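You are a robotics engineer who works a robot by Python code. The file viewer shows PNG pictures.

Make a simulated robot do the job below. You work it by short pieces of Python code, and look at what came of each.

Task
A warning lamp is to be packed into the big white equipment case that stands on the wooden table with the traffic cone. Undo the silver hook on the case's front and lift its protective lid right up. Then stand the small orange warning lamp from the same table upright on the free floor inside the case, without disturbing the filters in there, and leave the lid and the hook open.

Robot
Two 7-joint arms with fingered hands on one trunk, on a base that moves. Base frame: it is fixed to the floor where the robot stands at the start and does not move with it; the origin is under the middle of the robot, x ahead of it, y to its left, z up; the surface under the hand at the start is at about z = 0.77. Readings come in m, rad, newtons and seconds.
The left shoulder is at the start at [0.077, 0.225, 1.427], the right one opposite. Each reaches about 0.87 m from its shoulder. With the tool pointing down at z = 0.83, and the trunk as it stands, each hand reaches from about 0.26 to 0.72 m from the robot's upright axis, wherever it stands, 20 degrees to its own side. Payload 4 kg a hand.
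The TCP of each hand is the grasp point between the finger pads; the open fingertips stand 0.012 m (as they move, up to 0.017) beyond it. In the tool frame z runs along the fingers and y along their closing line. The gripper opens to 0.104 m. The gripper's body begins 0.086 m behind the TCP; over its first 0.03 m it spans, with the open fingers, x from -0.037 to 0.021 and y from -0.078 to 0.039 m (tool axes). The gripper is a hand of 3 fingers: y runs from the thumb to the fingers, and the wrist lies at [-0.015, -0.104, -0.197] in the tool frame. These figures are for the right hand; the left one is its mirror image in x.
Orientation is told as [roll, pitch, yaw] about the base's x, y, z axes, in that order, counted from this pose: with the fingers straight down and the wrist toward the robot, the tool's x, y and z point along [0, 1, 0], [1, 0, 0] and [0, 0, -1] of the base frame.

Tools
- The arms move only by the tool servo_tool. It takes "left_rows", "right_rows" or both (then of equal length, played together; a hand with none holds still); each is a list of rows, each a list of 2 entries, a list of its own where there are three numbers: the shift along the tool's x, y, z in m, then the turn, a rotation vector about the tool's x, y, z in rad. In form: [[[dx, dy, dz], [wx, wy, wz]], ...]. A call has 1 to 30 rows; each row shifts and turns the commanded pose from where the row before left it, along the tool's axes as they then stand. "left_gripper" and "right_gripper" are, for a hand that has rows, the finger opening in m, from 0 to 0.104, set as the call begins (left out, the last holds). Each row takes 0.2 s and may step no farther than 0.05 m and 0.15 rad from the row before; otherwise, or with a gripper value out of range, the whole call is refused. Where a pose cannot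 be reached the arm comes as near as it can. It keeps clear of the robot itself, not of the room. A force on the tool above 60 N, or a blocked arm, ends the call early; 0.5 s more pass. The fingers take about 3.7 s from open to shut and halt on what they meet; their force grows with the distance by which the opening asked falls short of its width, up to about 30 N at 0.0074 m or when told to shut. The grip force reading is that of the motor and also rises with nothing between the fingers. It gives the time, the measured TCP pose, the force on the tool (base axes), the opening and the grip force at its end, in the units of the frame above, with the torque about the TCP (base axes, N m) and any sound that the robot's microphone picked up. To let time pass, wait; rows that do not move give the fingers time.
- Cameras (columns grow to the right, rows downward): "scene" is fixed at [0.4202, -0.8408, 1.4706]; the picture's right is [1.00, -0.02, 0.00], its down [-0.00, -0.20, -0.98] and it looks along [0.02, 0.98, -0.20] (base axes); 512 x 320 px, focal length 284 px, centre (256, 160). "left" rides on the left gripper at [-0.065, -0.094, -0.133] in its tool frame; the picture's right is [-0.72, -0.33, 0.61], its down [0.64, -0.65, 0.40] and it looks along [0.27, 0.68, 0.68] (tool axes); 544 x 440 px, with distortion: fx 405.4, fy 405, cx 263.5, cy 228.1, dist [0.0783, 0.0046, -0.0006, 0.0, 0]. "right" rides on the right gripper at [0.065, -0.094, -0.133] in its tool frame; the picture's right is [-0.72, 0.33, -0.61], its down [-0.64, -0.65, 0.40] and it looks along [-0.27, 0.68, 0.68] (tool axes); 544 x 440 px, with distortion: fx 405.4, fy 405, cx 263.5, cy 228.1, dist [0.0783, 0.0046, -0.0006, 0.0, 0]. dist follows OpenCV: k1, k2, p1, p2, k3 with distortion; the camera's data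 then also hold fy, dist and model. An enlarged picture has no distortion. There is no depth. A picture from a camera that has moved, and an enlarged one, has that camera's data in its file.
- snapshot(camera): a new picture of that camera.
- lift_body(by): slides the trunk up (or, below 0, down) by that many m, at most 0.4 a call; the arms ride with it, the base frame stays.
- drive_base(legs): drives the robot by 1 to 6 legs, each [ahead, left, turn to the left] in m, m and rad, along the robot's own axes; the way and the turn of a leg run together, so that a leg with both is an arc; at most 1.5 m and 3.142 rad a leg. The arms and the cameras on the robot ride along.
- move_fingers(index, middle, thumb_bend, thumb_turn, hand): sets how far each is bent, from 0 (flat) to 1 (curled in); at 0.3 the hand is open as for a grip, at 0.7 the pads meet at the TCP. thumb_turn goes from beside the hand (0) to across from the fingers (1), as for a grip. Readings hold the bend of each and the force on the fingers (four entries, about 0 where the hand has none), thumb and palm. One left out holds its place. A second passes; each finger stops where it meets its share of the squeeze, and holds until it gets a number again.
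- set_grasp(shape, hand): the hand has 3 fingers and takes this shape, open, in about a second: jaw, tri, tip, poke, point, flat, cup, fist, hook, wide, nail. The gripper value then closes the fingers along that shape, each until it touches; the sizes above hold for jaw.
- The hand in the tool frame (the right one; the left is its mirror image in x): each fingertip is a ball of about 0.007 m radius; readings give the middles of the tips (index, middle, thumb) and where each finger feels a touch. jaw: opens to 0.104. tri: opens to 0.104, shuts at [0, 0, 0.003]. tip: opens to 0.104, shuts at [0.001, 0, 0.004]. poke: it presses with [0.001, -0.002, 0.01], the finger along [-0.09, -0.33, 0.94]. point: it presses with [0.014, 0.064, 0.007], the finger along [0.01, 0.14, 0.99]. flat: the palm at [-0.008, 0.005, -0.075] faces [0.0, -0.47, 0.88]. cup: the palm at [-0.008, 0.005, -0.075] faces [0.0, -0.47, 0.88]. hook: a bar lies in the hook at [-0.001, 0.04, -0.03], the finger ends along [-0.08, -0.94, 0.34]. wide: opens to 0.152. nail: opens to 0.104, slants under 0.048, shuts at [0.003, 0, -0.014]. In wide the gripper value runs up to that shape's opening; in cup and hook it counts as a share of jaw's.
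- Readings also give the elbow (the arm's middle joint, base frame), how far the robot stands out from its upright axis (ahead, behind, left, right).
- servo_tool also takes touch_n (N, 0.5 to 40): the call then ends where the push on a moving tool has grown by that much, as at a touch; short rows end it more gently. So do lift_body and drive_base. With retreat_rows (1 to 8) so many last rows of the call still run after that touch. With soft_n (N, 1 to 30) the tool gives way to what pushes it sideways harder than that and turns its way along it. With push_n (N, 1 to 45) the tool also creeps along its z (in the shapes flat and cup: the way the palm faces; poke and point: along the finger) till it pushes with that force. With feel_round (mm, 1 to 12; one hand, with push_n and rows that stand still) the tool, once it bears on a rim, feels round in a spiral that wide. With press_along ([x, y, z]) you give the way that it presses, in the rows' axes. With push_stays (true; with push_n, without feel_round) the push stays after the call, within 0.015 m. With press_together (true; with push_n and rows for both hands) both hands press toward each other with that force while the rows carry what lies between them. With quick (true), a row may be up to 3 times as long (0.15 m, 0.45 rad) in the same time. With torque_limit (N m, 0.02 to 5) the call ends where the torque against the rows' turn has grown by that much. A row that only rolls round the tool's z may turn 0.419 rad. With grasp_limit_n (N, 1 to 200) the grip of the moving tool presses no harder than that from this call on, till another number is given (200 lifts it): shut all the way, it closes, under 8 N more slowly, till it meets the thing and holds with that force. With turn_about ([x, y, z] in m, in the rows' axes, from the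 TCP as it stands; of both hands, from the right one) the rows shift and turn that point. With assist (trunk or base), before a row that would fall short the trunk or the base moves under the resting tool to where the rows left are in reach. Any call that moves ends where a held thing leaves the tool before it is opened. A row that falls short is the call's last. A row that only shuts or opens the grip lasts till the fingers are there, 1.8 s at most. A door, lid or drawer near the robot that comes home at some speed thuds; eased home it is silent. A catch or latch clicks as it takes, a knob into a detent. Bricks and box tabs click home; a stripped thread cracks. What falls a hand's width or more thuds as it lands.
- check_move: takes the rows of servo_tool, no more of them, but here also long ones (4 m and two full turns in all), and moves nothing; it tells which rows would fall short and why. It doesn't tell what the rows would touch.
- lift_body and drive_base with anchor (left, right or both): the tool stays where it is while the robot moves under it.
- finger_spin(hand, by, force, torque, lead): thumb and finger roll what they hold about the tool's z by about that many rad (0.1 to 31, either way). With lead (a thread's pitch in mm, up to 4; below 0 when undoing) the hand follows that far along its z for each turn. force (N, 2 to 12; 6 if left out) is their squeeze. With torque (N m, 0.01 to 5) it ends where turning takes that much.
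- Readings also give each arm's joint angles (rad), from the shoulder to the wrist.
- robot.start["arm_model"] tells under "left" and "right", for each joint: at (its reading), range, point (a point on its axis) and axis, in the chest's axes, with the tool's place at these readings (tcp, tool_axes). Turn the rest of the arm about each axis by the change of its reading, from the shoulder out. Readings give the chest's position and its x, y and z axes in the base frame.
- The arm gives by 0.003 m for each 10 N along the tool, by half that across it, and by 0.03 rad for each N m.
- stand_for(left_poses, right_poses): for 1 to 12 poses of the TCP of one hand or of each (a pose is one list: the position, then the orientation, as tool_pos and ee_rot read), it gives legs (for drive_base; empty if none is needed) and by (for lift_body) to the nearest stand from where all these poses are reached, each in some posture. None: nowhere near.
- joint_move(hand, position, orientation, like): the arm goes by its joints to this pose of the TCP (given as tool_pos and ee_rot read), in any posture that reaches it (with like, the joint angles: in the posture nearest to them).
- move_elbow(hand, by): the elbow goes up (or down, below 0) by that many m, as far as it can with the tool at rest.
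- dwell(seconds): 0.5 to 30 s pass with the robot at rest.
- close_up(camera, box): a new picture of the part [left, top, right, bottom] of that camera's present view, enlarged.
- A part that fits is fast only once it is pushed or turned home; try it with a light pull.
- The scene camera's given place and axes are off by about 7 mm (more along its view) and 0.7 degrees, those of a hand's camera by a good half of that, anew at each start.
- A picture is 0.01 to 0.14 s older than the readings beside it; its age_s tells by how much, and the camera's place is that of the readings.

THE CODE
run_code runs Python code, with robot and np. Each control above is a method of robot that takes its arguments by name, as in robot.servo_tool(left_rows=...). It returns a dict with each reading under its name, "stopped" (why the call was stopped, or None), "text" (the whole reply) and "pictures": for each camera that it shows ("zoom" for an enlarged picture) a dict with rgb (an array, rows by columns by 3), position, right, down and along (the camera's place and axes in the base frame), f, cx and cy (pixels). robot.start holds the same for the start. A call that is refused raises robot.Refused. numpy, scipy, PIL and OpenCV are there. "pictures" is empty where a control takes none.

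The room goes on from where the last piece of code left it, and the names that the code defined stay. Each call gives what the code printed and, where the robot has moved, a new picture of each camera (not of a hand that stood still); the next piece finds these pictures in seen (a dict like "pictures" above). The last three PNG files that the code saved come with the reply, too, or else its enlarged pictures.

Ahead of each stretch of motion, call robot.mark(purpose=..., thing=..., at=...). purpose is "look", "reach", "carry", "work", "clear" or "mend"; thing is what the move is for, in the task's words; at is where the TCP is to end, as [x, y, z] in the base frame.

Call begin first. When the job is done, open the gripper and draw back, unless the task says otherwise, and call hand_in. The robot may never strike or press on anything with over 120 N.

Request:
begin()

```text
The code runs in /workdir/runs/start0.
time_s: 0.0
left_tool_pos: [0.3371, 0.2882, 1.678]
left_ee_rot: [-0.002, 0.0, -0.001]
left_contact_force: [0.2, 0.5, -0.1]
left_ft_torque: [0.02, -0.02, -0.01]
left_opening: 0.1038
left_grasp_force: 0.2
left_shape: jaw
left_bend: [0.3, 0.3, 0.3, 0.97]
left_finger forces: [0.0, 0.1, 0.0, 0.0, 0.1, 0.0]
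left_fingertips: [[-0.0067, 0.058, 0.0031], [0.011, 0.0594, 0.004], [0.0001, -0.0587, 0.002]]
left_joint angles: [0.33, 2.306, 0.668, 1.637, 2.239, -1.73, 0.567]
left_elbow: [0.0482, 0.451, 1.6548]
right_tool_pos: [0.5099, -0.0109, 1.5773]
right_ee_rot: [-0.001, 0.001, -0.001]
right_contact_force: [0.1, 0.1, 0.1]
right_ft_torque: [0.0, 0.05, 0.02]
right_opening: 0.1034
right_grasp_force: 0.1
right_shape: jaw
right_bend: [0.3, 0.3, 0.3, 0.97]
right_finger forces: [0.1, 0.0, 0.1, 0.1, 0.0, 0.0]
right_fingertips: [[0.0059, 0.0578, 0.0028], [-0.0111, 0.0593, 0.0046], [0.0006, -0.0598, 0.0018]]
right_joint angles: [1.99, 0.805, -0.944, 1.602, -1.662, 1.869, -1.934]
right_elbow: [0.347, -0.3027, 1.6206]
trunk travel left (down, up): [-0.841, 0.099]
robot x, y, heading: [0.0016, -0.0014, 0.001]
stands out: [0.586, 0.338, 0.532, 0.374]
chest position: [0.0026, 0.001, 1.4249]
chest axes: [[1.0, 0.0, -0.0018], [0.0, 1.0, -0.0011], [0.0018, 0.0011, 1.0]]
at 0 s; pictures: scene, right, left
```

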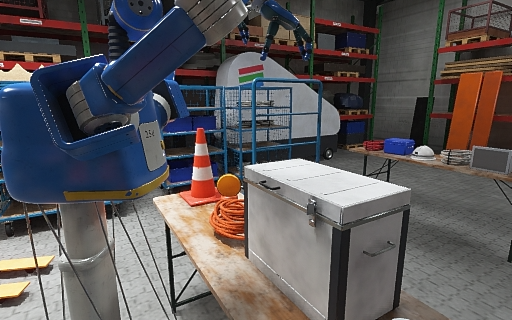

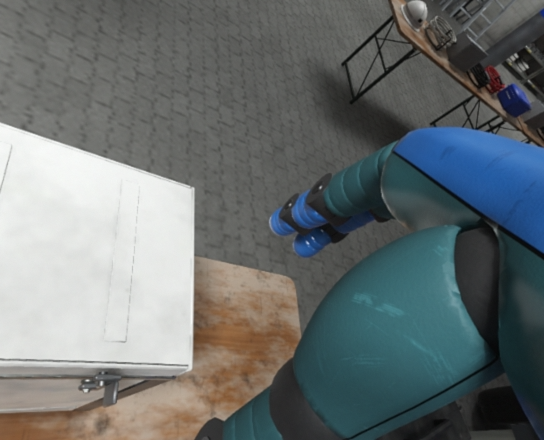

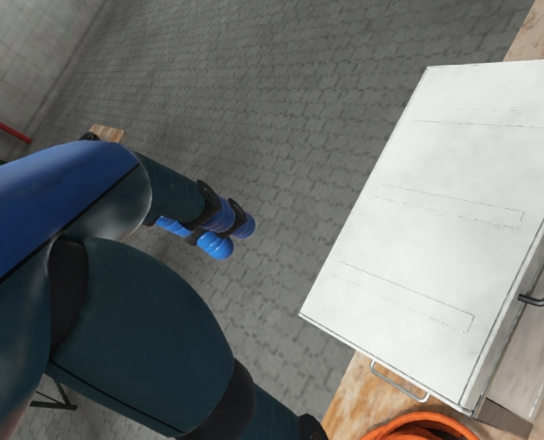

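```python
from PIL import Image
import cv2, json
S=robot.start
print(S.keys())
for k,p in S['pictures'].items():
    print(k,{a:b for a,b in p.items() if a!='rgb'})
print(S['arm_model'])
def save(p,name):
    Image.fromarray(p['rgb']).save(name)
z1=robot.close_up(camera='scene',box=[230,140,430,320])
print(z1['text'])
z1=z1['pictures']['zoom']; print({a:b for a,b in z1.items() if a!='rgb'}, z1['rgb'].shape)
z2=robot.close_up(camera='scene',box=[280,185,350,240])['pictures']['zoom']
z3=robot.close_up(camera='scene',box=[170,150,290,250])['pictures']['zoom']
```

```text
dict_keys(['stopped', 'text', 'time_s', 'left_tool_pos', 'left_ee_rot', 'left_contact_force', 'left_ft_torque', 'left_opening', 'left_grasp_force', 'left_shape', 'left_bend', 'left_finger forces', 'left_fingertips', 'left_joint angles', 'left_elbow', 'right_tool_pos', 'right_ee_rot', 'right_contact_force', 'right_ft_torque', 'right_opening', 'right_grasp_force', 'right_shape', 'right_bend', 'right_finger forces', 'right_fingertips', 'right_joint angles', 'right_elbow', 'trunk travel left (down, up)', 'robot x, y, heading', 'stands out', 'chest position', 'chest axes', 'pictures', 'arm_model'])
scene {'position': array([ 0.4202, -0.8408,  1.4706]), 'right': array([ 0.9998, -0.021 ,  0.    ]), 'down': array([-0.0043, -0.205 , -0.9788]), 'along': array([ 0.0206,  0.9785, -0.205 ]), 'f': 283.7, 'cx': 256.0, 'cy': 160.0, 'age_s': 0.097}
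right {'position': array([0.4149, 0.0554, 1.7121]), 'right': array([ 0.3278, -0.7179,  0.6142]), 'down': array([-0.6531, -0.6419, -0.4018]), 'along': array([ 0.6827, -0.2694, -0.6793]), 'f': 405.4, 'cx': 263.5, 'cy': 228.1, 'fy': 405.0, 'dist': array([ 0.0783,  0.0046, -0.0006,  0.    ,  0.    ]), 'model': 'radial', 'age_s': 0.092}
left {'position': array([0.2421, 0.2236, 1.8097]), 'right': array([-0.3256, -0.7201, -0.6128]), 'down': array([-0.6531,  0.6399, -0.405 ]), 'along': array([ 0.6838,  0.2683, -0.6786]), 'f': 405.4, 'cx': 263.5, 'cy': 228.1, 'fy': 405.0, 'dist': array([ 0.0783,  0.0046, -0.0006,  0.    ,  0.    ]), 'model': 'radial', 'age_s': 0.095}
{'left': {'at': [0.32934, 2.30506, 0.66811, 1.63764, 2.23856, -1.73014, 0.56758], 'range': [[-1.15192, 2.96706], [-0.40143, 2.56563], [-2.56563, 2.56563], [0.03491, 2.51327], [-2.86234, 2.86234], [-2.00713, 2.00713], [-3.00197, 3.00197]], 'point': [[0.0674, 0.1534, 0.0012], [0.074, 0.2231, 0.0023], [0.0609, 0.2949, 0.0646], [0.0469, 0.4481, 0.2302], [0.1021, 0.4152, 0.3154], [0.2256, 0.2997, 0.4523], [0.2588, 0.2997, 0.4085]], 'axis': [[0.0005, -0.955, -0.2966], [0.9457, -0.0959, 0.3106], [0.1372, -0.7483, -0.649], [0.8172, 0.4558, -0.3528], [-0.5677, 0.5309, -0.6292], [-0.4279, -0.8432, -0.3254], [-0.6043, -0.0009, 0.7968]], 'slides': [False, False, False, False, False, False, False], 'tcp': [0.3307, 0.2847, 0.2554], 'tool_axes': [[-0.0006, 1.0, 0.0006], [1.0, 0.0006, 0.0031], [0.0031, 0.0006, -1.0]]}, 'right': {'at': [1.9895, 0.8039, -0.94405, 1.60169, -1.66173, 1.8689, -1.934], 'range': [[-1.15192, 2.96706], [-0.40143, 2.56563], [-2.56563, 2.56563], [0.03491, 2.51327], [-2.86234, 2.86234], [-2.00713, 2.00713], [-3.00197, 3.00197]], 'point': [[0.0674, -0.1566, 0.0008], [0.0862, -0.218, 0.0286], [0.1629, -0.2523, 0.075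], [0.3455, -0.3057, 0.1971], [0.3791, -0.2241, 0.2571], [0.3994, -0.0298, 0.3529], [0.4326, -0.0297, 0.309]], 'axis': [[-0.0005, -0.9557, 0.2945], [0.4082, -0.269, -0.8724], [0.7991, -0.3567, 0.4839], [-0.5894, -0.3068, 0.7473], [0.0933, 0.893, 0.4402], [-0.7456, 0.3557, -0.5635], [0.6033, 0.0012, -0.7975]], 'slides': [False, False, False, False, False, False, False], 'tcp': [0.5042, -0.0144, 0.1559], 'tool_axes': [[-0.0003, 1.0, 0.0012], [1.0, 0.0003, 0.0018], [0.0018, 0.0012, -1.0]]}}
1.78 times; it has an f, cx and cy of its own
{'position': array([ 0.4202, -0.8408,  1.4706]), 'right': array([ 0.9998, -0.021 ,  0.    ]), 'down': array([-0.0043, -0.205 , -0.9788]), 'along': array([ 0.0206,  0.9785, -0.205 ]), 'f': 504.3, 'cx': 124.4, 'cy': 35.6, 'age_s': 0.097} (320, 512, 3)
at 0 s; pictures: 002_zoom.png, 003_zoom.png, 004_zoom.png
```

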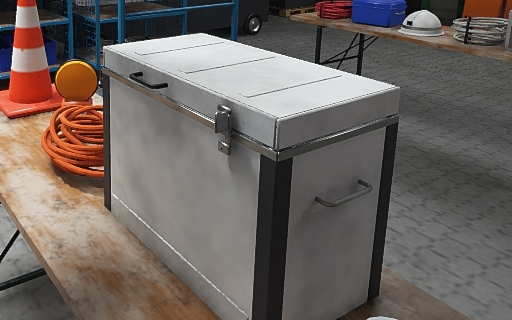

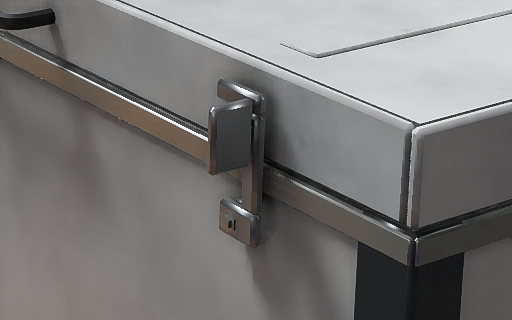

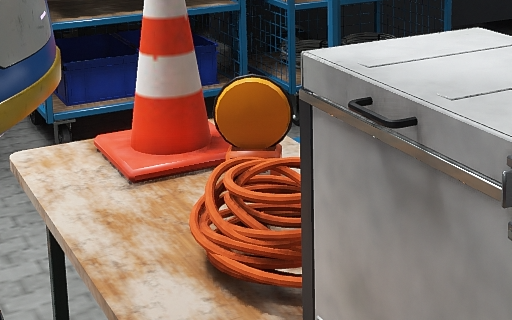

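```python
zr=robot.close_up(camera='right',box=[60,350,160,430])['pictures']['zoom']
zl=robot.close_up(camera='left',box=[430,260,544,440])['pictures']['zoom']
z4=robot.close_up(camera='scene',box=[297,195,327,230])['pictures']['zoom']
for z in (zr,zl,z4): print({a:b for a,b in z.items() if a!='rgb'}, z['rgb'].shape)
```

```text
{'position': array([0.4149, 0.0554, 1.7121]), 'right': array([ 0.3278, -0.7179,  0.6142]), 'down': array([-0.6531, -0.6419, -0.4018]), 'along': array([ 0.6827, -0.2694, -0.6793]), 'f': 2267.5, 'cx': 1109.7, 'cy': -664.7, 'age_s': 0.092} (442, 544, 3)
{'position': array([0.2421, 0.2236, 1.8097]), 'right': array([-0.3256, -0.7201, -0.6128]), 'down': array([-0.6531,  0.6399, -0.405 ]), 'along': array([ 0.6838,  0.2683, -0.6786]), 'f': 1025.3, 'cx': -151.9, 'cy': -78.3, 'age_s': 0.095} (442, 544, 3)
{'position': array([ 0.4202, -0.8408,  1.4706]), 'right': array([ 0.9998, -0.021 ,  0.    ]), 'down': array([-0.0043, -0.205 , -0.9788]), 'along': array([ 0.0206,  0.9785, -0.205 ]), 'f': 2593.5, 'cx': -256.0, 'cy': -320.0, 'age_s': 0.097} (320, 512, 3)
at 0 s; pictures: 005_zoom.png, 006_zoom.png, 007_zoom.png
```

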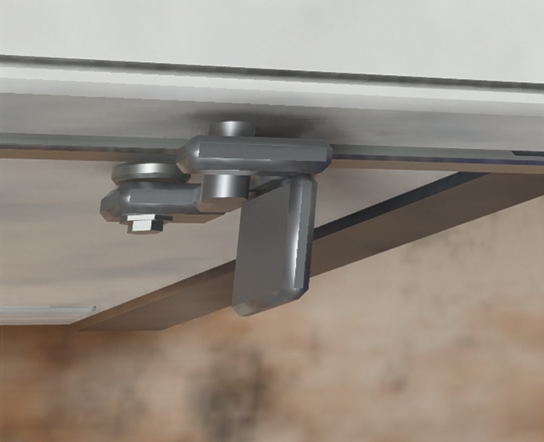

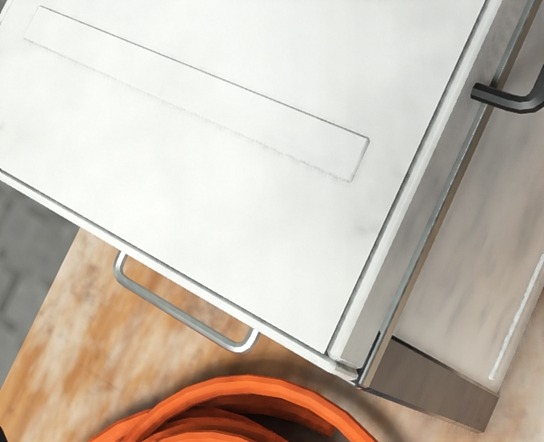

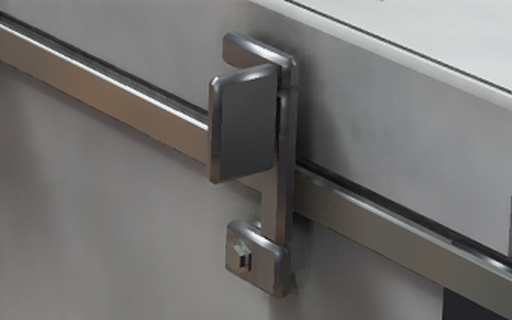

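```python
from scipy.spatial.transform import Rotation as Rot
np.set_printoptions(precision=4,suppress=True,linewidth=150)
def ray(p,u,v):
    if 'dist' in p and p.get('dist') is not None:
        K=np.array([[p['f'],0,p['cx']],[0,p.get('fy',p['f']),p['cy']],[0,0,1]])
        x,y=cv2.undistortPoints(np.array([[[u,v]]],float),K,np.array(p['dist'],float))[0,0]
    else:
        x=(u-p['cx'])/p['f']; y=(v-p['cy'])/p.get('fy',p['f'])
    d=np.array(p['right'])*x+np.array(p['down'])*y+np.array(p['along'])
    return np.array(p['position'],float), d/np.linalg.norm(d)
def tri(*obs):
    A=np.zeros((3,3));b=np.zeros(3);rs=[]
    for (p,u,v) in obs:
        o,d=ray(p,u,v);M=np.eye(3)-np.outer(d,d);A+=M;b+=M@o;rs.append((o,M))
    X=np.linalg.solve(A,b)
    return X,[round(float(np.linalg.norm(M@(X-o))),4) for o,M in rs]
def onz(p,u,v,z):
    o,d=ray(p,u,v);return o+d*(z-o[2])/d[2]
def onplane(p,u,v,P,n):
    o,d=ray(p,u,v);return o+d*((np.array(P)-o)@n)/(d@n)
def proj(p,X):
    X=np.array(X,float)-p['position']
    x=X@p['right'];y=X@p['down'];z=X@p['along']
    x/=z;y/=z
    if 'dist' in p and p.get('dist') is not None:
        k=p['dist'];r2=x*x+y*y;s=1+k[0]*r2+k[1]*r2*r2
        x,y=x*s+2*k[2]*x*y,y*s+k[2]*(r2+2*y*y)
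    return np.array([p['cx']+p['f']*x,p['cy']+p.get('fy',p['f'])*y])
P0=S['pictures']; sc,r0,l0=P0['scene'],P0['right'],P0['left']
def big(p,name,box=None,s=3):
    im=Image.fromarray(p['rgb'])
    if box: im=im.crop(box)
    im.resize((im.width*s,im.height*s),Image.LANCZOS).save(name)
print('lid front right top',tri((z1,276,119),(r0,192,366)))
print('lid back right top',tri((z1,399,87),(r0,194,187)))
print('lid back left top',tri((z1,202,33),(l0,299,315)))
print('lid front left top',tri((z1,103,46),(zl,330,355)))
print('lid back right top L',tri((z1,399,87),(l0,427,66)))
print('lid back right top LR',tri((r0,194,187),(l0,427,66)))
print('bolt',tri((z4,239,258),(zr,144,229)))
print('tab outer top',tri((z4,214,80),(zr,297,295)))
print('tab outer bottom',tri((z4,214,182),(zr,240,312)))
print('handle left root',tri((z3,368,101),(zl,475,92)))
```

```text
lid front right top (array([ 0.6497, -0.1483,  1.1969]), [0.0075, 0.0075])
lid back right top (array([ 0.9107, -0.0044,  1.1948]), [0.0104, 0.0104])
lid back left top (array([0.6459, 0.4837, 1.1928]), [0.0128, 0.0128])
lid front left top (array([0.3866, 0.3321, 1.1979]), [0.0074, 0.0074])
lid back right top L (array([0.9163, 0.004 , 1.1909]), [0.0108, 0.0108])
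lid back right top LR (array([ 0.9397, -0.0056,  1.1516]), [0.0021, 0.0021])
bolt (array([ 0.5835, -0.0644,  1.114 ]), [0.0128, 0.0128])
tab outer top (array([ 0.5697, -0.0869,  1.1832]), [0.0116, 0.0116])
tab outer bottom (array([ 0.5702, -0.0865,  1.1496]), [0.0124, 0.0124])
handle left root (array([0.4669, 0.1863, 1.1693]), [0.0093, 0.0093])
at 0 s; pictures: none, as the robot has not moved
```

```python
for n,(u,v) in dict(tableFL=(153,198),edge=(228,320),tableBR=(450,320),tb2=(402,292)).items(): print(n,onz(sc,u,v,0.77))
for n,(u,v) in dict(c1=(95,146),c2=(133,182),c3=(228,163),coilF=(245,287),coilL=(200,250),tb=(298,138)).items(): print(n,onz(z3,u,v,0.77))
print('table corner r0',onz(r0,293,278,0.77),onz(r0,196,257,0.77),onz(r0,300,330,0.77))
for z in (0.85,0.9,0.95): print('lamp',onz(z3,253,115,z))
R0=np.array([[0,1,0],[1,0,0],[0,0,-1.]]).T
def Rof(rpy): return Rot.from_euler('xyz',rpy).as_matrix()@R0
def rpyof(R): return Rot.from_matrix(R@R0.T).as_euler('xyz')
def pose(r,h): return np.array(r[h+'_tool_pos']),Rof(r[h+'_ee_rot'])
zlamp=robot.close_up(camera='scene',box=[205,168,255,210])['pictures']['zoom']
zfr=robot.close_up(camera='right',box=[255,180,355,270])['pictures']['zoom']
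zfl=robot.close_up(camera='left',box=[172,180,272,270])['pictures']['zoom']
for h,z in (('right',zfr),('left',zfl)):
    p,R=pose(S,h); im=z['rgb'].copy()
    for t in S[h+'_fingertips']:
        X=p+R@np.array(t); uv=proj(z,X); rad=z['f']*0.007/((X-z['position'])@z['along'])
        print(h,uv,rad); cv2.circle(im,tuple(int(a) for a in uv),int(rad),(255,0,0),1)
    Image.fromarray(im).save(f'f_{h}.png')
save(zlamp,'lamp.png')
```

```text
tableFL [-0.2947  1.1575  0.77  ]
edge [ 0.3457 -0.0403  0.77  ]
tableBR [ 1.0698 -0.0555  0.77  ]
tb2 [0.9858 0.0846 0.77  ]
c1 [-0.1116  1.2068  0.77  ]
c2 [0.0243 0.9728 0.77  ]
c3 [0.2128 1.0844 0.77  ]
coilF [0.2971 0.5066 0.77  ]
coilL [0.2073 0.6437 0.77  ]
tb [0.3647 1.2557 0.77  ]
table corner r0 [ 1.2772 -0.4962  0.77  ] [ 1.0916 -0.1724  0.77  ] [ 1.1279 -0.5871  0.77  ]
lamp [0.2627 1.1859 0.85  ]
lamp [0.2754 1.0226 0.9   ]
lamp [0.2881 0.8593 0.95  ]
right [152.2781 183.0869] 65.04666342085157
right [254.1567 280.7527] 63.04334277664114
right [-303.6962 1330.9164] 103.57905179654408
left [391.2419 157.5456] 65.82173202988186
left [278.3548 258.2109] 63.90335908276115
left [ 826.0978 1311.7076] 104.78040351273312
at 0 s; pictures: f_right.png, f_left.png, lamp.png
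```

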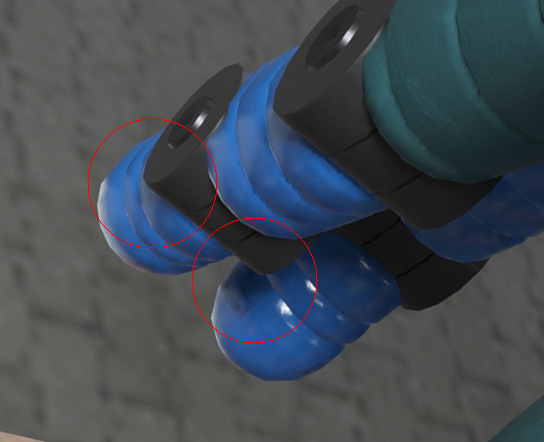

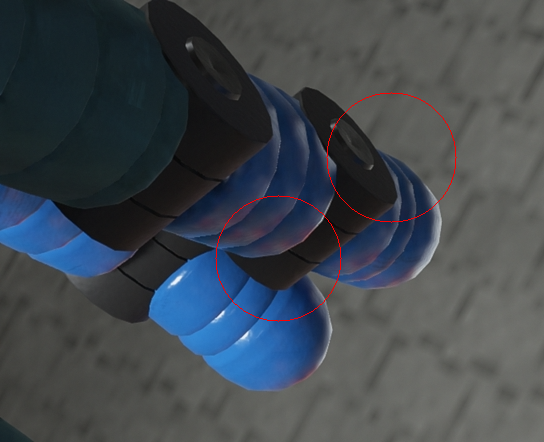

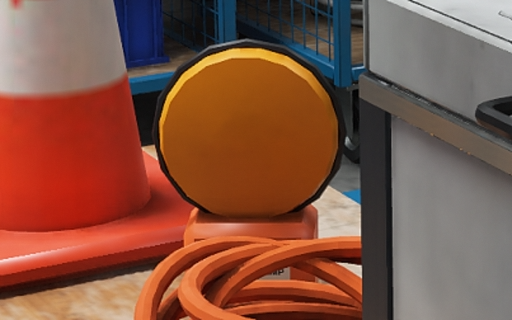

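```python
def zoomat(cam,u,v,w=40):
    W,H=(512,320) if cam=='scene' else (544,440)
    hw=w/2; hh=hw*H/W
    u=min(max(u,hw),W-hw); v=min(max(v,hh),H-hh)
    return robot.close_up(camera=cam,box=[int(u-hw),int(v-hh),int(u+hw),int(v+hh)])['pictures']['zoom']
def montage(zs,name,cols=2):
    h=max(z['rgb'].shape[0] for z in zs); w=max(z['rgb'].shape[1] for z in zs)
    rows=(len(zs)+cols-1)//cols
    M=np.zeros((rows*h,cols*w,3),np.uint8)
    for i,z in enumerate(zs):
        a=z['rgb'];M[(i//cols)*h:(i//cols)*h+a.shape[0],(i%cols)*w:(i%cols)*w+a.shape[1]]=a
    Image.fromarray(M).save(name); print(name,'cell',w,h)
sA=[zoomat('scene',u,v,60) for u,v in [(250,172),(299,158),(405,195),(341,215)]]
montage(sA,'m1.png')
rA=[zoomat('right',u,v,90) for u,v in [(185,195),(180,365)]]
montage(rA,'m2.png')
lA=[zoomat('left',u,v,90) for u,v in [(305,315),(430,70),(480,405),(520,300)]]
montage(lA,'m3.png')
```

```text
m1.png cell 512 320
m2.png cell 544 442
m3.png cell 544 442
at 0 s; pictures: m1.png, m2.png, m3.png
```

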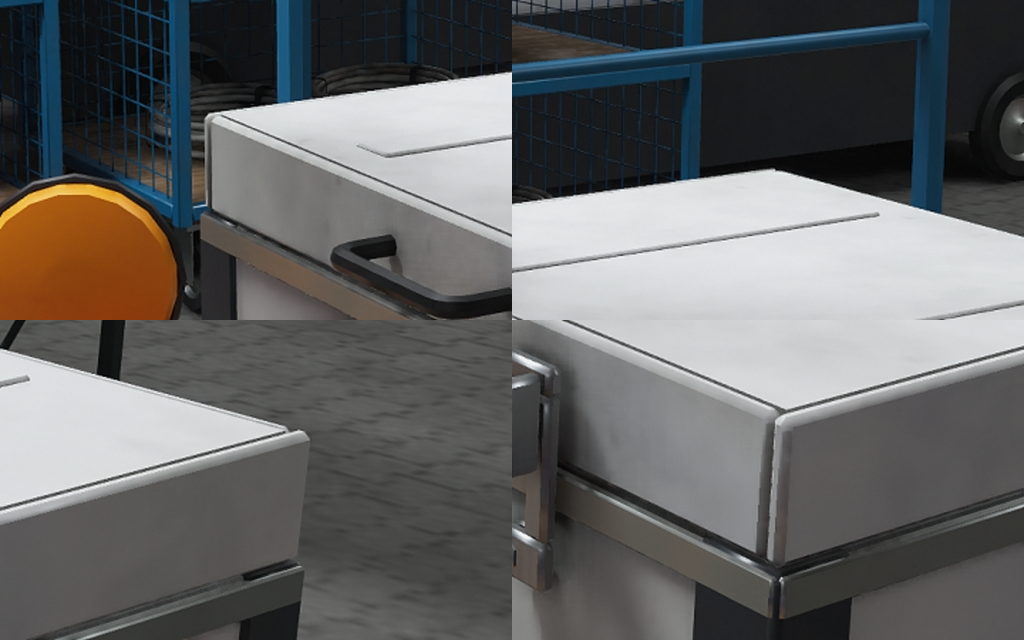

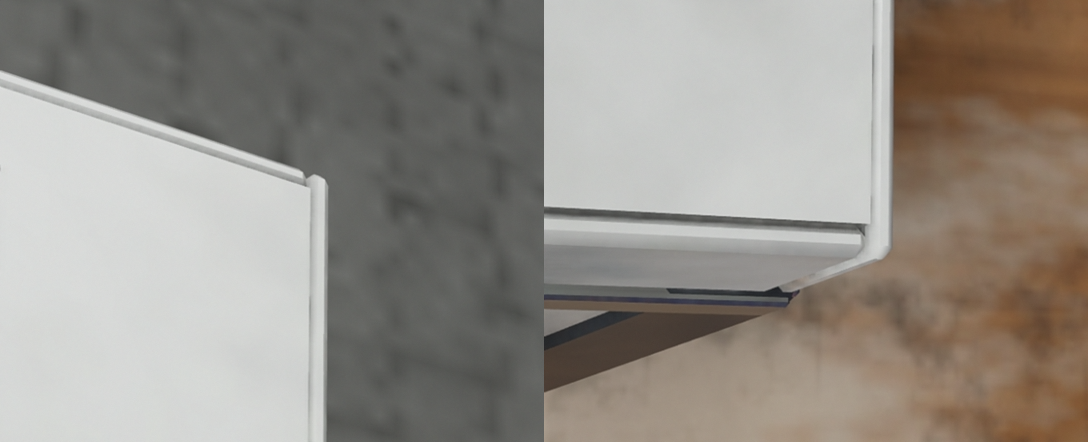

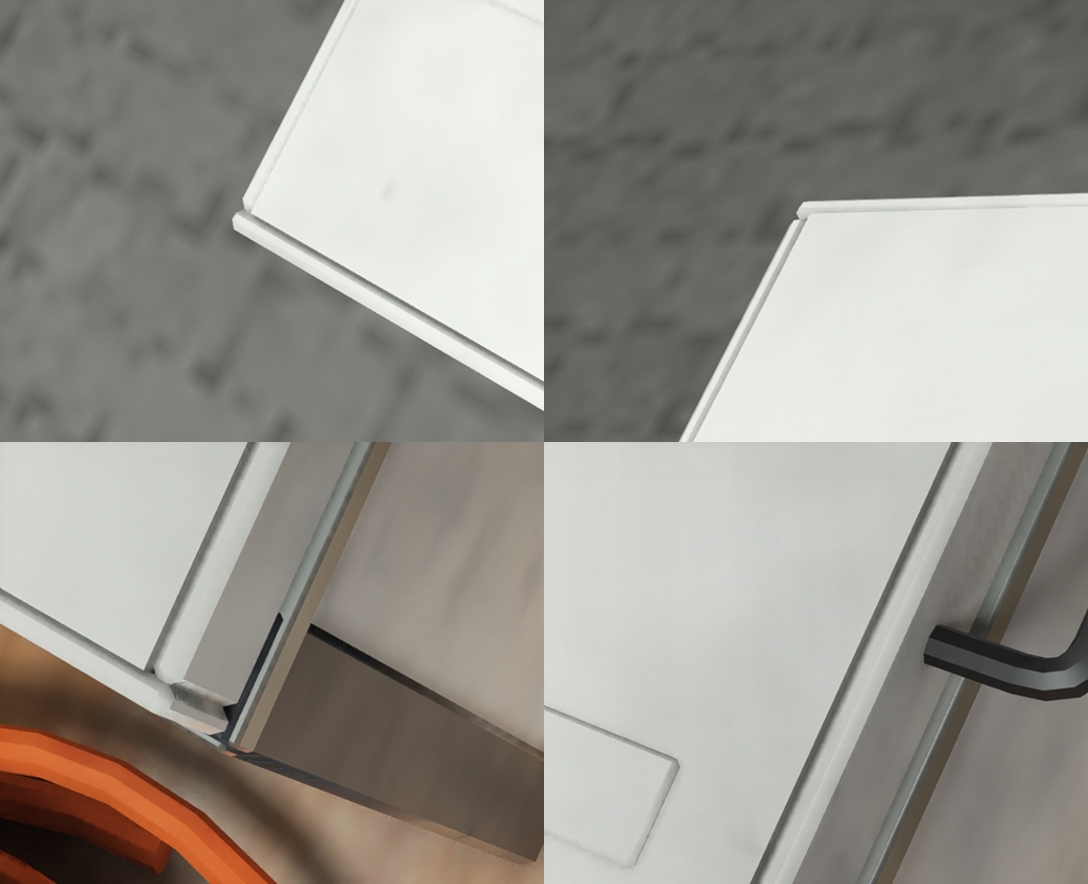

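```python
from scipy.optimize import least_squares
CAL={c:np.zeros(6) for c in ('scene','left','right')}
def corr(p,cam,cal=None):
    c=(cal or CAL)[cam]
    Rc=np.array([p['right'],p['down'],p['along']]).T
    q={k:v for k,v in p.items()}
    q['position']=np.array(p['position'])+Rc@c[:3]
    R2=Rc@Rot.from_rotvec(c[3:]).as_matrix()
    q['right'],q['down'],q['along']=R2.T
    return q
OBS=[('scene',sA[0],220,114,'FL'),('left',lA[2],146,228,'FL'),
('scene',sA[1],258,172,'BL'),('left',lA[0],252,212,'BL'),
('scene',sA[2],287,112,'BR'),('right',rA[0],309,187,'BR'),('left',lA[1],263,214,'BR'),
('scene',sA[3],269,89,'FR'),('right',rA[1],325,224,'FR'),
('scene',sA[0],388,155,'r1a'),('left',lA[3],131,320,'r1a'),
('scene',sA[0],358,146,'r1b'),('left',lA[3],89,424,'r1b'),
('scene',sA[1],366,213,'r1c'),('left',zl,41,7,'r1c'),
('scene',z4,239,258,'bolt'),('right',zr,144,231,'bolt'),
('scene',z4,214,80,'tabT'),('right',zr,297,295,'tabT'),
('scene',z4,214,182,'tabB'),('right',zr,240,312,'tabB'),
('scene',sA[0],390,245,'hL'),('left',lA[3],386,203,'hL'),
]
KNOWN=[]
for h,z,uvs in (('right',zfr,[(165,210),(277,318)]),('left',zfl,[(375,224),(268,328)])):
    p,R=pose(S,h)
    for t,uv in zip(S[h+'_fingertips'],uvs): KNOWN.append((h,z,uv[0],uv[1],p+R@np.array(t)))
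def bundle(verbose=True):
    global CAL,PT,BOX
    names=sorted({o[4] for o in OBS}-{'FL','BL','BR','FR'})
    x0=[np.zeros(18),[0.65,-0.148,1.19,0.5,0.54,0.29]]
    for n in names: x0.append(tri(*[(corr(o[1],o[0]),o[2],o[3]) for o in OBS if o[4]==n])[0])
    x0=np.concatenate(x0)
    def unpack(x):
        cal={c:x[6*i:6*i+6] for i,c in enumerate(('scene','left','right'))}
        b=x[18:24];u=np.array([np.cos(b[3]),np.sin(b[3]),0]);v=np.array([-u[1],u[0],0])
        pt={'FR':b[:3],'FL':b[:3]+v*b[4],'BR':b[:3]+u*b[5],'BL':b[:3]+u*b[5]+v*b[4]}
        for i,n in enumerate(names): pt[n]=x[24+3*i:27+3*i]
        return cal,pt,b
    def res(x):
        cal,pt,b=unpack(x);r=[]
        for c,p,u,v,n in OBS: r+=list((proj(corr(p,c,cal),pt[n])-[u,v])/p['f']/0.0015)
        for c,p,u,v,X in KNOWN: r+=list((proj(corr(p,c,cal),X)-[u,v])/p['f']/0.006)
        for c in cal:
            s=1 if c=='scene' else 0.57
            r+=list(cal[c][:3]/(s*np.array([0.007,0.007,0.01])))+list(cal[c][3:]/(s*0.0122))
        return np.array(r)
    sol=least_squares(res,x0)
    CAL,PT,BOX=unpack(sol.x)
    cov=np.linalg.inv(sol.jac.T@sol.jac);sd=np.sqrt(np.diag(cov))
    if verbose:
        print('cost',sol.cost); 
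        for c in CAL: print(c,CAL[c])
        print('box',BOX,sd[18:24])
        for n in PT: print(n,PT[n])
        print([(o[4],o[0][0],tuple(np.round(sol.fun[2*i:2*i+2],1))) for i,o in enumerate(OBS) if np.abs(sol.fun[2*i:2*i+2]).max()>1.5])
bundle()
```

```text
cost 7.050745952662316
scene [-0.0062  0.0013  0.0048 -0.0032 -0.0089  0.0034]
left [ 0.0012 -0.0064 -0.0027  0.0029  0.0017 -0.0025]
right [-0.002  -0.0021  0.0076  0.0063  0.0041  0.0027]
box [ 0.649  -0.139   1.1949  0.5153  0.5348  0.2858] [0.004  0.0031 0.0058 0.0042 0.0045 0.003 ]
FR [ 0.649  -0.139   1.1949]
FL [0.3855 0.3264 1.1949]
BR [0.8977 0.0019 1.1949]
BL [0.6342 0.4672 1.1949]
bolt [ 0.5805 -0.0609  1.1117]
hL [0.462  0.178  1.1708]
r1a [0.4635 0.2378 1.196 ]
r1b [0.4502 0.2599 1.1947]
r1c [0.6689 0.354  1.1966]
tabB [ 0.5675 -0.0825  1.1472]
tabT [ 0.5672 -0.0829  1.1811]
[]
at 0 s; pictures: none, as the robot has not moved
```

```python
def setframe():
    global U,V,O,YAW
    YAW=BOX[3];U=np.array([np.cos(YAW),np.sin(YAW),0]);V=np.array([-U[1],U[0],0]);O=np.array([BOX[0],BOX[1],0])
setframe();Z=np.array([0,0,1.])
def toC(X): X=np.array(X)-O; return np.array([X@U,X@V,X[2]])
def frC(u,v,z): return O+U*u+V*v+Z*z
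for n in PT: print(n,toC(PT[n]))
cs=lambda p:corr(p,'scene');cr=lambda p:corr(p,'right');cl=lambda p:corr(p,'left')
def onu(p,a,b,u): return toC(onplane(p,a,b,frC(u,0,0),U))
def onv(p,a,b,v): return toC(onplane(p,a,b,frC(0,v,0),V))
print('handle R root',onu(cs(z3),414,121,-0.004),'L root',onu(cs(z3),370,101,-0.004))
print('handle corners',toC(onz(cs(sA[0]),340,255,1.171)),toC(onz(cs(sA[0]),447,302,1.171)),toC(onz(cl(zl),530,103,1.171)))
print('lid bottom FR',onu(cs(sA[3]),262,242,-0.004),'lid bottom BR',onv(cs(sA[2]),298,237,-0.004), 'band', onv(cs(sA[2]),302,248,-0.006),onv(cs(sA[2]),300,280,-0.006))
print('case bottom FL',onu(cs(z1),106,207,-0.004),'BR',onv(cs(z1),378,297,-0.004),onu(cl(zl),487,431,-0.004))
print('pin',[toC(onz(cr(zr),230,127,z)) for z in (1.17,1.175)],[toC(onz(cr(zr),225,195,z)) for z in (1.17,1.175)])
print('hook top',toC(onz(cr(zr),180,155,1.185)),toC(onz(cr(zr),330,155,1.185)))
for n,(a,b) in dict(topL=(224,36),topR=(290,65),botR=(283,296),botL=(227,268),tabrootT=(274,68),tabrootB=(272,165)).items(): print(n,onu(cs(z4),a,b,-0.017))
print('table',toC(onz(cs(sc),153,198,0.77)),toC(onz(cs(sc),228,320,0.77)),toC(onz(cr(r0),293,278,0.77)))
print('robot',toC([0,0,0]))
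for n,(a,b) in dict(c1=(95,146),c2=(133,182),c3=(228,163),coilF=(245,287),coilL=(200,250),tb=(298,138)).items(): print(n,toC(onz(cs(z3),a,b,0.77)))
for z in (0.85,0.9,0.95,1.0):
    X=onz(cs(zlamp),251,132,z); print('lamp',toC(X),X, 194/zlamp['f']*((X-sc['position'])@sc['along']))
zt=robot.close_up(camera='scene',box=[0,160,256,320])['pictures']['zoom']
zt2=robot.close_up(camera='right',box=[380,300,544,440])['pictures']['zoom']
```

```text
FR [0.     0.     1.1949]
FL [0.     0.5348 1.1949]
BR [0.2858 0.     1.1949]
BL [0.2858 0.5348 1.1949]
bolt [-0.0212  0.1018  1.1117]
hL [-0.0065  0.368   1.1708]
r1a [0.0242 0.4192 1.196 ]
r1b [0.0236 0.4451 1.1947]
r1c [0.2603 0.4192 1.1966]
tabB [-0.0431  0.0893  1.1472]
tabT [-0.0436  0.0892  1.1811]
handle R root [-0.004   0.2833  1.1686] L root [-0.004   0.3729  1.1687]
handle corners [-0.0336  0.3656  1.171 ] [-0.0309  0.2866  1.171 ] [-0.0336  0.364   1.171 ]
lid bottom FR [-0.004  -0.0032  1.1466] lid bottom BR [ 0.2961 -0.004   1.1456] band [ 0.296 -0.006  1.142] [ 0.297  -0.006   1.1292]
case bottom FL [-0.004   0.5413  0.7741] BR [ 0.2991 -0.004   0.7693] [-0.004   0.5417  0.7434]
pin [array([-0.0074,  0.1036,  1.17  ]), array([-0.0082,  0.1053,  1.175 ])] [array([-0.0217,  0.1032,  1.17  ]), array([-0.0225,  0.1048,  1.175 ])]
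hook top [-0.0161  0.1186  1.185 ] [-0.0151  0.0859  1.185 ]
topL [-0.017   0.1157  1.1821]
topR [-0.017   0.0846  1.1822]
botR [-0.017   0.0835  1.1052]
botL [-0.017   0.1103  1.1042]
tabrootT [-0.017   0.0918  1.1789]
tabrootB [-0.017   0.091   1.1468]
table [-0.2086  1.5894  0.77  ] [-0.2305  0.2404  0.77  ] [ 0.3838 -0.6257  0.77  ]
robot [-0.4963  0.4408  0.    ]
c1 [-0.0267  1.5406  0.77  ]
c2 [-0.0215  1.2722  0.77  ]
c3 [0.1942 1.2748 0.77  ]
coilF [-0.0098  0.7365  0.77  ]
coilL [-0.0215  0.8988  0.77  ]
tb [0.4064 1.3466 0.77  ]
lamp [0.2931 1.3473 0.85  ] [0.2401 1.1778 0.85  ] 0.18838444544611158
lamp [0.2251 1.1987 0.9   ] [0.2541 1.015  0.9   ] 0.1731863334629165
lamp [0.157 1.05  0.95 ] [0.2682 0.8521 0.95  ] 0.1579882214797215
lamp [0.089  0.9014 1.    ] [0.2823 0.6892 1.    ] 0.14279010949652648
at 0 s; pictures: 021_zoom.png, 022_zoom.png
```

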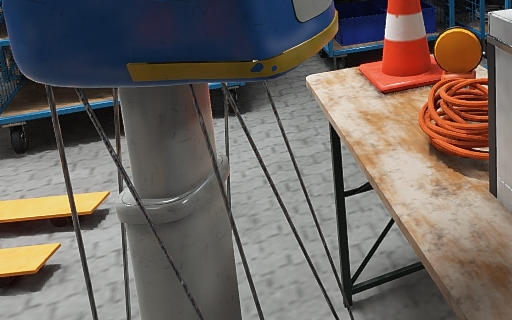

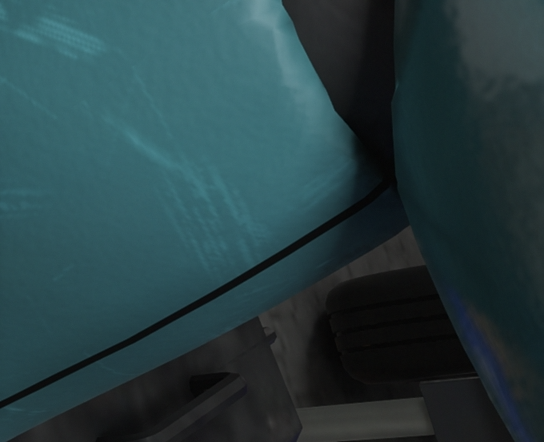

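```python
from scipy.spatial.transform import Slerp
last=S
def Rzy(z,y):
    z=np.array(z,float);z/=np.linalg.norm(z);y=np.array(y,float);y-=z*(y@z);y/=np.linalg.norm(y)
    return np.array([np.cross(y,z),y,z]).T
def rv(ax,deg): return Rot.from_rotvec(np.array(ax)*np.radians(deg)).as_matrix()
def rows_from(p,R,poses):
    rows=[]
    for q,Q in poses:
        rows.append([[float(a) for a in R.T@(q-p)],[float(a) for a in Rot.from_matrix(R.T@Q).as_rotvec()]]);p,R=q,Q
    return rows
def chk(h,poses,start=None):
    p,R=start or pose(last,h)
    try: r=robot.check_move(**{h+'_rows':rows_from(p,R,poses)}); return r
    except robot.Refused as e: return {'text':'REFUSED '+str(e)}
bolt=frC(-0.033,0.1025,1.112); tab=frC(-0.033,0.089,1.164)
for name,y in (('A',-V),('B',V)):
  for a in (0,25):
    Rg=Rzy(U*np.cos(np.radians(a))-Z*np.sin(np.radians(a)),y)
    ps=[(tab-Rg[:,2]*0.08,Rg),(tab,Rg)]+[(bolt+rv(U,t)@(tab-bolt),rv(U,t)@Rg) for t in (30,60,90)]
    r=chk('right',ps);print(name,a,r['text'])
print(r.keys())
HG=frC(0.293,0.335,1.144); bar=frC(-0.033,0.335,1.169)
def lidpose(th,pitch,yaw=0):
    R=rv(V,pitch)@rv(Z,yaw)@Rzy(U,Z)
    return HG+rv(V,th)@(bar-HG)+R[:,2]*0.005,R
for p0,p1 in ((15,60),(30,60),(15,75)):
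    q,Q=lidpose(0,p0)
    ps=[(q-Q[:,2]*0.04+Z*0.0,Q)]+[lidpose(t,min(p0+t,p1)) for t in (0,15,30,45,60,75,90,100,110)]
    print(p0,p1,chk('left',ps)['text'])
```

```text
A 0 right hand would fall short: row 1, 2, 3, 4, 5 (row 1: joint 4, 5 at its end (1 is at the shoulder); short by 0.211 m and 0.89 rad; another posture of the arm reaches the last pose; with assist the robot looks for a place from which the rows are in reach)
right fingertips at the last pose, as now bent (base frame): [[0.6, -0.116, 1.043], [0.592, -0.101, 1.042], [0.596, -0.111, 1.16]]
A 25 right hand would fall short: row 3, 4, 5 (row 3: joint 3, 5 at its end (1 is at the shoulder); short by 0.006 m and 0.07 rad; another posture of the arm reaches the last pose; with assist the robot looks for a place from which the rows are in reach)
right fingertips at the last pose, as now bent (base frame): [[0.601, -0.113, 1.043], [0.588, -0.103, 1.042], [0.595, -0.111, 1.16]]
B 0 right hand would fall short: row 1, 2, 3, 4, 5 (row 1: joint 4, 7 at its end (1 is at the shoulder); short by 0.227 m and 1.274 rad; another posture of the arm reaches the last pose; with assist the robot looks for a place from which the rows are in reach)
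right fingertips at the last pose, as now bent (base frame): [[0.594, -0.106, 1.159], [0.603, -0.12, 1.16], [0.596, -0.111, 1.042]]
B 25 right hand would fall short: row 1, 2, 3, 4 (row 1: joint 5, 7 at its end (1 is at the shoulder); short by 0.066 m and 0.384 rad; another posture of the arm reaches the last pose; with assist the robot looks for a place from which the rows are in reach)
right fingertips at the last pose, as now bent (base frame): [[0.591, -0.106, 1.159], [0.605, -0.115, 1.16], [0.595, -0.111, 1.042]]
dict_keys(['stopped', 'text', 'right hand would fall short', 'right fingertips at the last pose, as now bent (base frame)', 'pictures'])
15 60 left hand would fall short: row 1, 2, 3, 4, 5, 6, 7, 8, 9, 10 (row 1: joint 4 at its end (1 is at the shoulder); short by 0.361 m and 0.942 rad; another posture of the arm reaches the last pose; with assist the robot looks for a place from which the rows are in reach)
left fingertips at the last pose, as now bent (base frame): [[0.904, 0.385, 1.465], [0.897, 0.4, 1.465], [0.813, 0.34, 1.408]]
30 60 left hand would fall short: row 1, 2, 3, 4, 5, 6, 7, 8, 9, 10 (row 1: joint 4 at its end (1 is at the shoulder); short by 0.334 m and 0.733 rad; another posture of the arm reaches the last pose; with assist the robot looks for a place from which the rows are in reach)
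left fingertips at the last pose, as now bent (base frame): [[0.904, 0.385, 1.465], [0.897, 0.4, 1.465], [0.813, 0.34, 1.408]]
15 75 left hand would fall short: row 1, 2, 3, 4, 5, 6, 7, 8, 9, 10 (row 1: joint 4 at its end (1 is at the shoulder); short by 0.361 m and 0.942 rad; the last pose is in reach with the trunk moved by 0.05 m; with assist the robot looks for a place from which the rows are in reach)
left fingertips at the last pose, as now bent (base frame): [[0.908, 0.387, 1.451], [0.9, 0.402, 1.45], [0.806, 0.336, 1.421]]
at 0 s; pictures: scene
```

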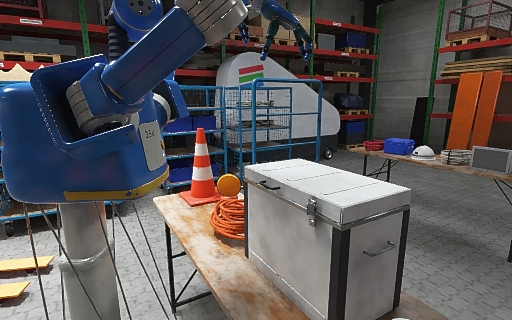

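```python
AM={h:{k:np.array(v,float) for k,v in S['arm_model'][h].items()} for h in ('left','right')}
def chest(r): return np.array(r['chest position']),np.array(r['chest axes']).T
def rodr(a,t):
    K=np.array([[0,-a[2],a[1]],[a[2],0,-a[0]],[-a[1],a[0],0]]);return np.eye(3)+np.sin(t)*K+(1-np.cos(t))*K@K
for h in AM: AM[h]['axis']/=np.linalg.norm(AM[h]['axis'],axis=1)[:,None]
def fk(h,q,ch=None):
    m=AM[h];cp,cR=ch or chest(last);R=cR.copy();t=cp.copy();pts=[];axs=[]
    for i in range(7):
        pts.append(R@m['point'][i]+t);axs.append(R@m['axis'][i])
        Ri=rodr(m['axis'][i],q[i]-m['at'][i]);t=t+R@(m['point'][i]-Ri@m['point'][i]);R=R@Ri
    return R@m['tcp']+t,R@m['tool_axes'].T,np.array(pts),np.array(axs)
for h in AM: 
    a=fk(h,S[h+'_joint angles']);print(a[0],S[h+'_tool_pos'],a[2][3],S[h+'_elbow'], a[1].T@(a[2][5]-a[0]))
def ik(h,p,R,q0,ch=None,it=80,center=0.0):
    q=np.array(q0,float);lo,hi=AM[h]['range'].T;mid=(lo+hi)/2
    for k in range(it):
        x,Q,pts,axs=fk(h,q,ch)
        e=np.r_[p-x,0.3*Rot.from_matrix(R@Q.T).as_rotvec()]
        if np.linalg.norm(e)<1e-4 and (center==0 or k>it-15): break
        J=np.r_[np.cross(axs,x-pts).T,0.3*axs.T]
        Jp=J.T@np.linalg.inv(J@J.T+1e-4*np.eye(6))
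        dq=Jp@e
        if center and k<=it-15:
            s=(q-mid)/(hi-lo)*2
            dq+=(np.eye(7)-Jp@J)@(-center*s**5)
        n=np.abs(dq).max()
        if n>0.4: dq*=0.4/n
        q=np.clip(q+dq,lo,hi)
    return q,np.linalg.norm(e)
def margin(h,q):
    lo,hi=AM[h]['range'].T;return np.minimum(q-lo,hi-q).min()
rng=np.random.default_rng(0)
def allik(h,p,R,ch=None,n=30):
    lo,hi=AM[h]['range'].T;out=[]
    for i in range(n):
        q,e=ik(h,p,R,rng.uniform(lo,hi),ch,it=90,center=0.4)
        if e<1e-3 and not any(np.abs(q-o).max()<0.4 for o in out): out.append(q)
    return sorted(out,key=lambda q:-margin(h,q))
for name,y in (('A',-V),('B',V)):
  for a in (0,30):
    Rg=Rzy(U*np.cos(np.radians(a))-Z*np.sin(np.radians(a)),y)
    print(name,a)
    for q in allik('right',tab,Rg)[:5]: print('  ',q.round(2),round(margin('right',q),2),toC(fk('right',q)[2][3]).round(2))
for pp in (15,30,45):
  for yw in (0,-20):
    print('lid',pp,yw)
    for q in allik('left',*lidpose(0,pp,yw))[:4]: print('  ',q.round(2),round(margin('left',q),2),toC(fk('left',q)[2][3]).round(2))
print('end')
for q in allik('left',*lidpose(105,60))[:6]: print('  ',q.round(2),round(margin('left',q),2),toC(fk('left',q)[2][3]).round(2))
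```

```text
[0.3336 0.2858 1.6798] [0.3371, 0.2882, 1.678] [0.0497 0.4491 1.6547] [0.0482, 0.451, 1.6548] [ 0.0152 -0.1045 -0.1972]
[ 0.5071 -0.0136  1.5803] [0.5099, -0.0109, 1.5773] [ 0.3482 -0.3048  1.6219] [0.347, -0.3027, 1.6206] [-0.0151 -0.1045 -0.1972]
A 0
   [ 0.01  0.21 -0.61  1.9   1.96  0.82 -0.29] 0.61 [-0.55  0.15  1.11]
   [-0.16 -0.12 -0.38  1.89 -1.28 -0.46  2.64] 0.28 [-0.54  0.26  1.11]
   [ 1.09  0.68 -1.82  1.93 -0.5  -1.77 -2.62] 0.23 [-0.36 -0.04  1.32]
A 30
   [ 0.09  0.06 -0.49  2.07 -0.65 -1.21  1.93] 0.44 [-0.5   0.18  1.11]
   [ 0.07  0.03 -0.48  2.07  2.49  1.19 -1.24] 0.38 [-0.5   0.19  1.11]
   [ 1.79  0.54 -2.26  2.09  0.4  -1.53 -2.44] 0.31 [-0.27  0.02  1.51]
   [ 1.84  0.49 -2.32  2.09 -2.7   1.49  0.78] 0.16 [-0.26  0.04  1.53]
B 0
   [ 0.23  0.68 -0.45  1.75 -0.95  0.63  0.11] 0.76 [-0.55 -0.    1.18]
   [ 0.35  0.86 -0.69  1.76 -0.51  0.49 -0.2 ] 0.76 [-0.55 -0.05  1.23]
   [ 0.5   0.98 -0.93  1.76 -0.02  0.44 -0.59] 0.75 [-0.53 -0.07  1.27]
   [ 0.75  1.09 -1.28  1.77  0.58  0.5  -1.06] 0.74 [-0.5  -0.1   1.32]
   [ 1.13  1.1  -1.79  1.77 -2.06 -0.72  1.73] 0.74 [-0.45 -0.11  1.39]
B 30
   [ 0.37  0.64 -0.34  1.84  1.51 -0.98 -2.01] 0.68 [-0.51 -0.01  1.19]
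   [ 0.48  0.85 -0.57  1.84 -1.45  0.74  1.12] 0.67 [-0.51 -0.06  1.25]
   [ 0.9   1.14 -1.21  1.86 -0.76  0.33  0.72] 0.65 [-0.49 -0.11  1.37]
   [ 1.22  1.18 -1.63  1.86  0.13  0.25 -0.05] 0.65 [-0.46 -0.11  1.43]
   [ 1.62  1.08 -2.16  1.86 -2.07 -0.44  2.32] 0.4 [-0.41 -0.09  1.5 ]
lid 15 0
   [-0.22  0.16 -0.76  1.95  1.18  1.2  -1.55] 0.56 [-0.35  0.65  1.11]
   [-0.11  0.27 -0.86  1.96 -1.84 -1.36  1.53] 0.55 [-0.31  0.67  1.11]
   [-0.51 -0.24 -0.51  1.94  0.66  0.81 -1.2 ] 0.17 [-0.47  0.58  1.14]
lid 15 -20
   [-0.24  0.4  -0.76  2.07  1.26  1.01 -1.27] 0.45 [-0.32  0.72  1.13]
   [-0.09  0.55 -0.91  2.08 -1.74 -1.22  1.81] 0.44 [-0.26  0.73  1.14]
lid 30 0
   [-0.22  0.13 -0.77  2.12  1.5   1.2  -1.84] 0.39 [-0.36  0.65  1.11]
   [-0.17  0.19 -0.81  2.12 -1.59 -1.28  1.29] 0.39 [-0.34  0.65  1.11]
   [ 2.01 -0.26 -2.55  2.1  -1.85  1.89  0.3 ] 0.01 [-0.2   0.29  1.48]
   [ 2.03 -0.29 -2.56  2.1   1.31 -1.85 -2.83] 0.0 [-0.21  0.28  1.49]
lid 30 -20
   [-0.26  0.38 -0.74  2.23  1.65  0.98 -1.56] 0.28 [-0.33  0.72  1.13]
   [-0.19  0.45 -0.8   2.24 -1.45 -1.07  1.59] 0.28 [-0.31  0.73  1.13]
lid 45 0
   [-0.18  0.08 -0.74  2.25  1.83  1.29 -2.13] 0.27 [-0.36  0.62  1.11]
   [-0.17  0.09 -0.75  2.25 -1.31 -1.32  1.01] 0.27 [-0.35  0.63  1.11]
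   [ 2.12 -0.08 -2.46  2.24 -1.99  1.7   0.21] 0.1 [-0.17  0.31  1.54]
lid 45 -20
   [-0.24  0.33 -0.69  2.37 -1.08 -1.07  1.28] 0.15 [-0.33  0.7   1.12]
   [-0.21  0.37 -0.71  2.37  2.07  1.11 -1.83] 0.14 [-0.32  0.71  1.12]
end
   [ 1.48  0.9  -1.02  1.02  0.56 -1.14  1.03] 0.87 [0.01 0.58 1.48]
   [ 1.25  0.53 -0.11  1.   -0.08 -1.25  0.58] 0.76 [-0.    0.51  1.39]
   [ 1.83  0.95 -1.77  1.02 -2.18  0.93 -1.85] 0.68 [-0.01  0.58  1.56]
   [ 1.42  0.06  0.84  1.01 -0.82 -1.02  0.09] 0.46 [-0.06  0.39  1.4 ]
   [ 1.31  0.2   0.51  1.01  2.57  1.14 -2.9 ] 0.1 [-0.03  0.43  1.38]
at 0 s; pictures: none, as the robot has not moved
```

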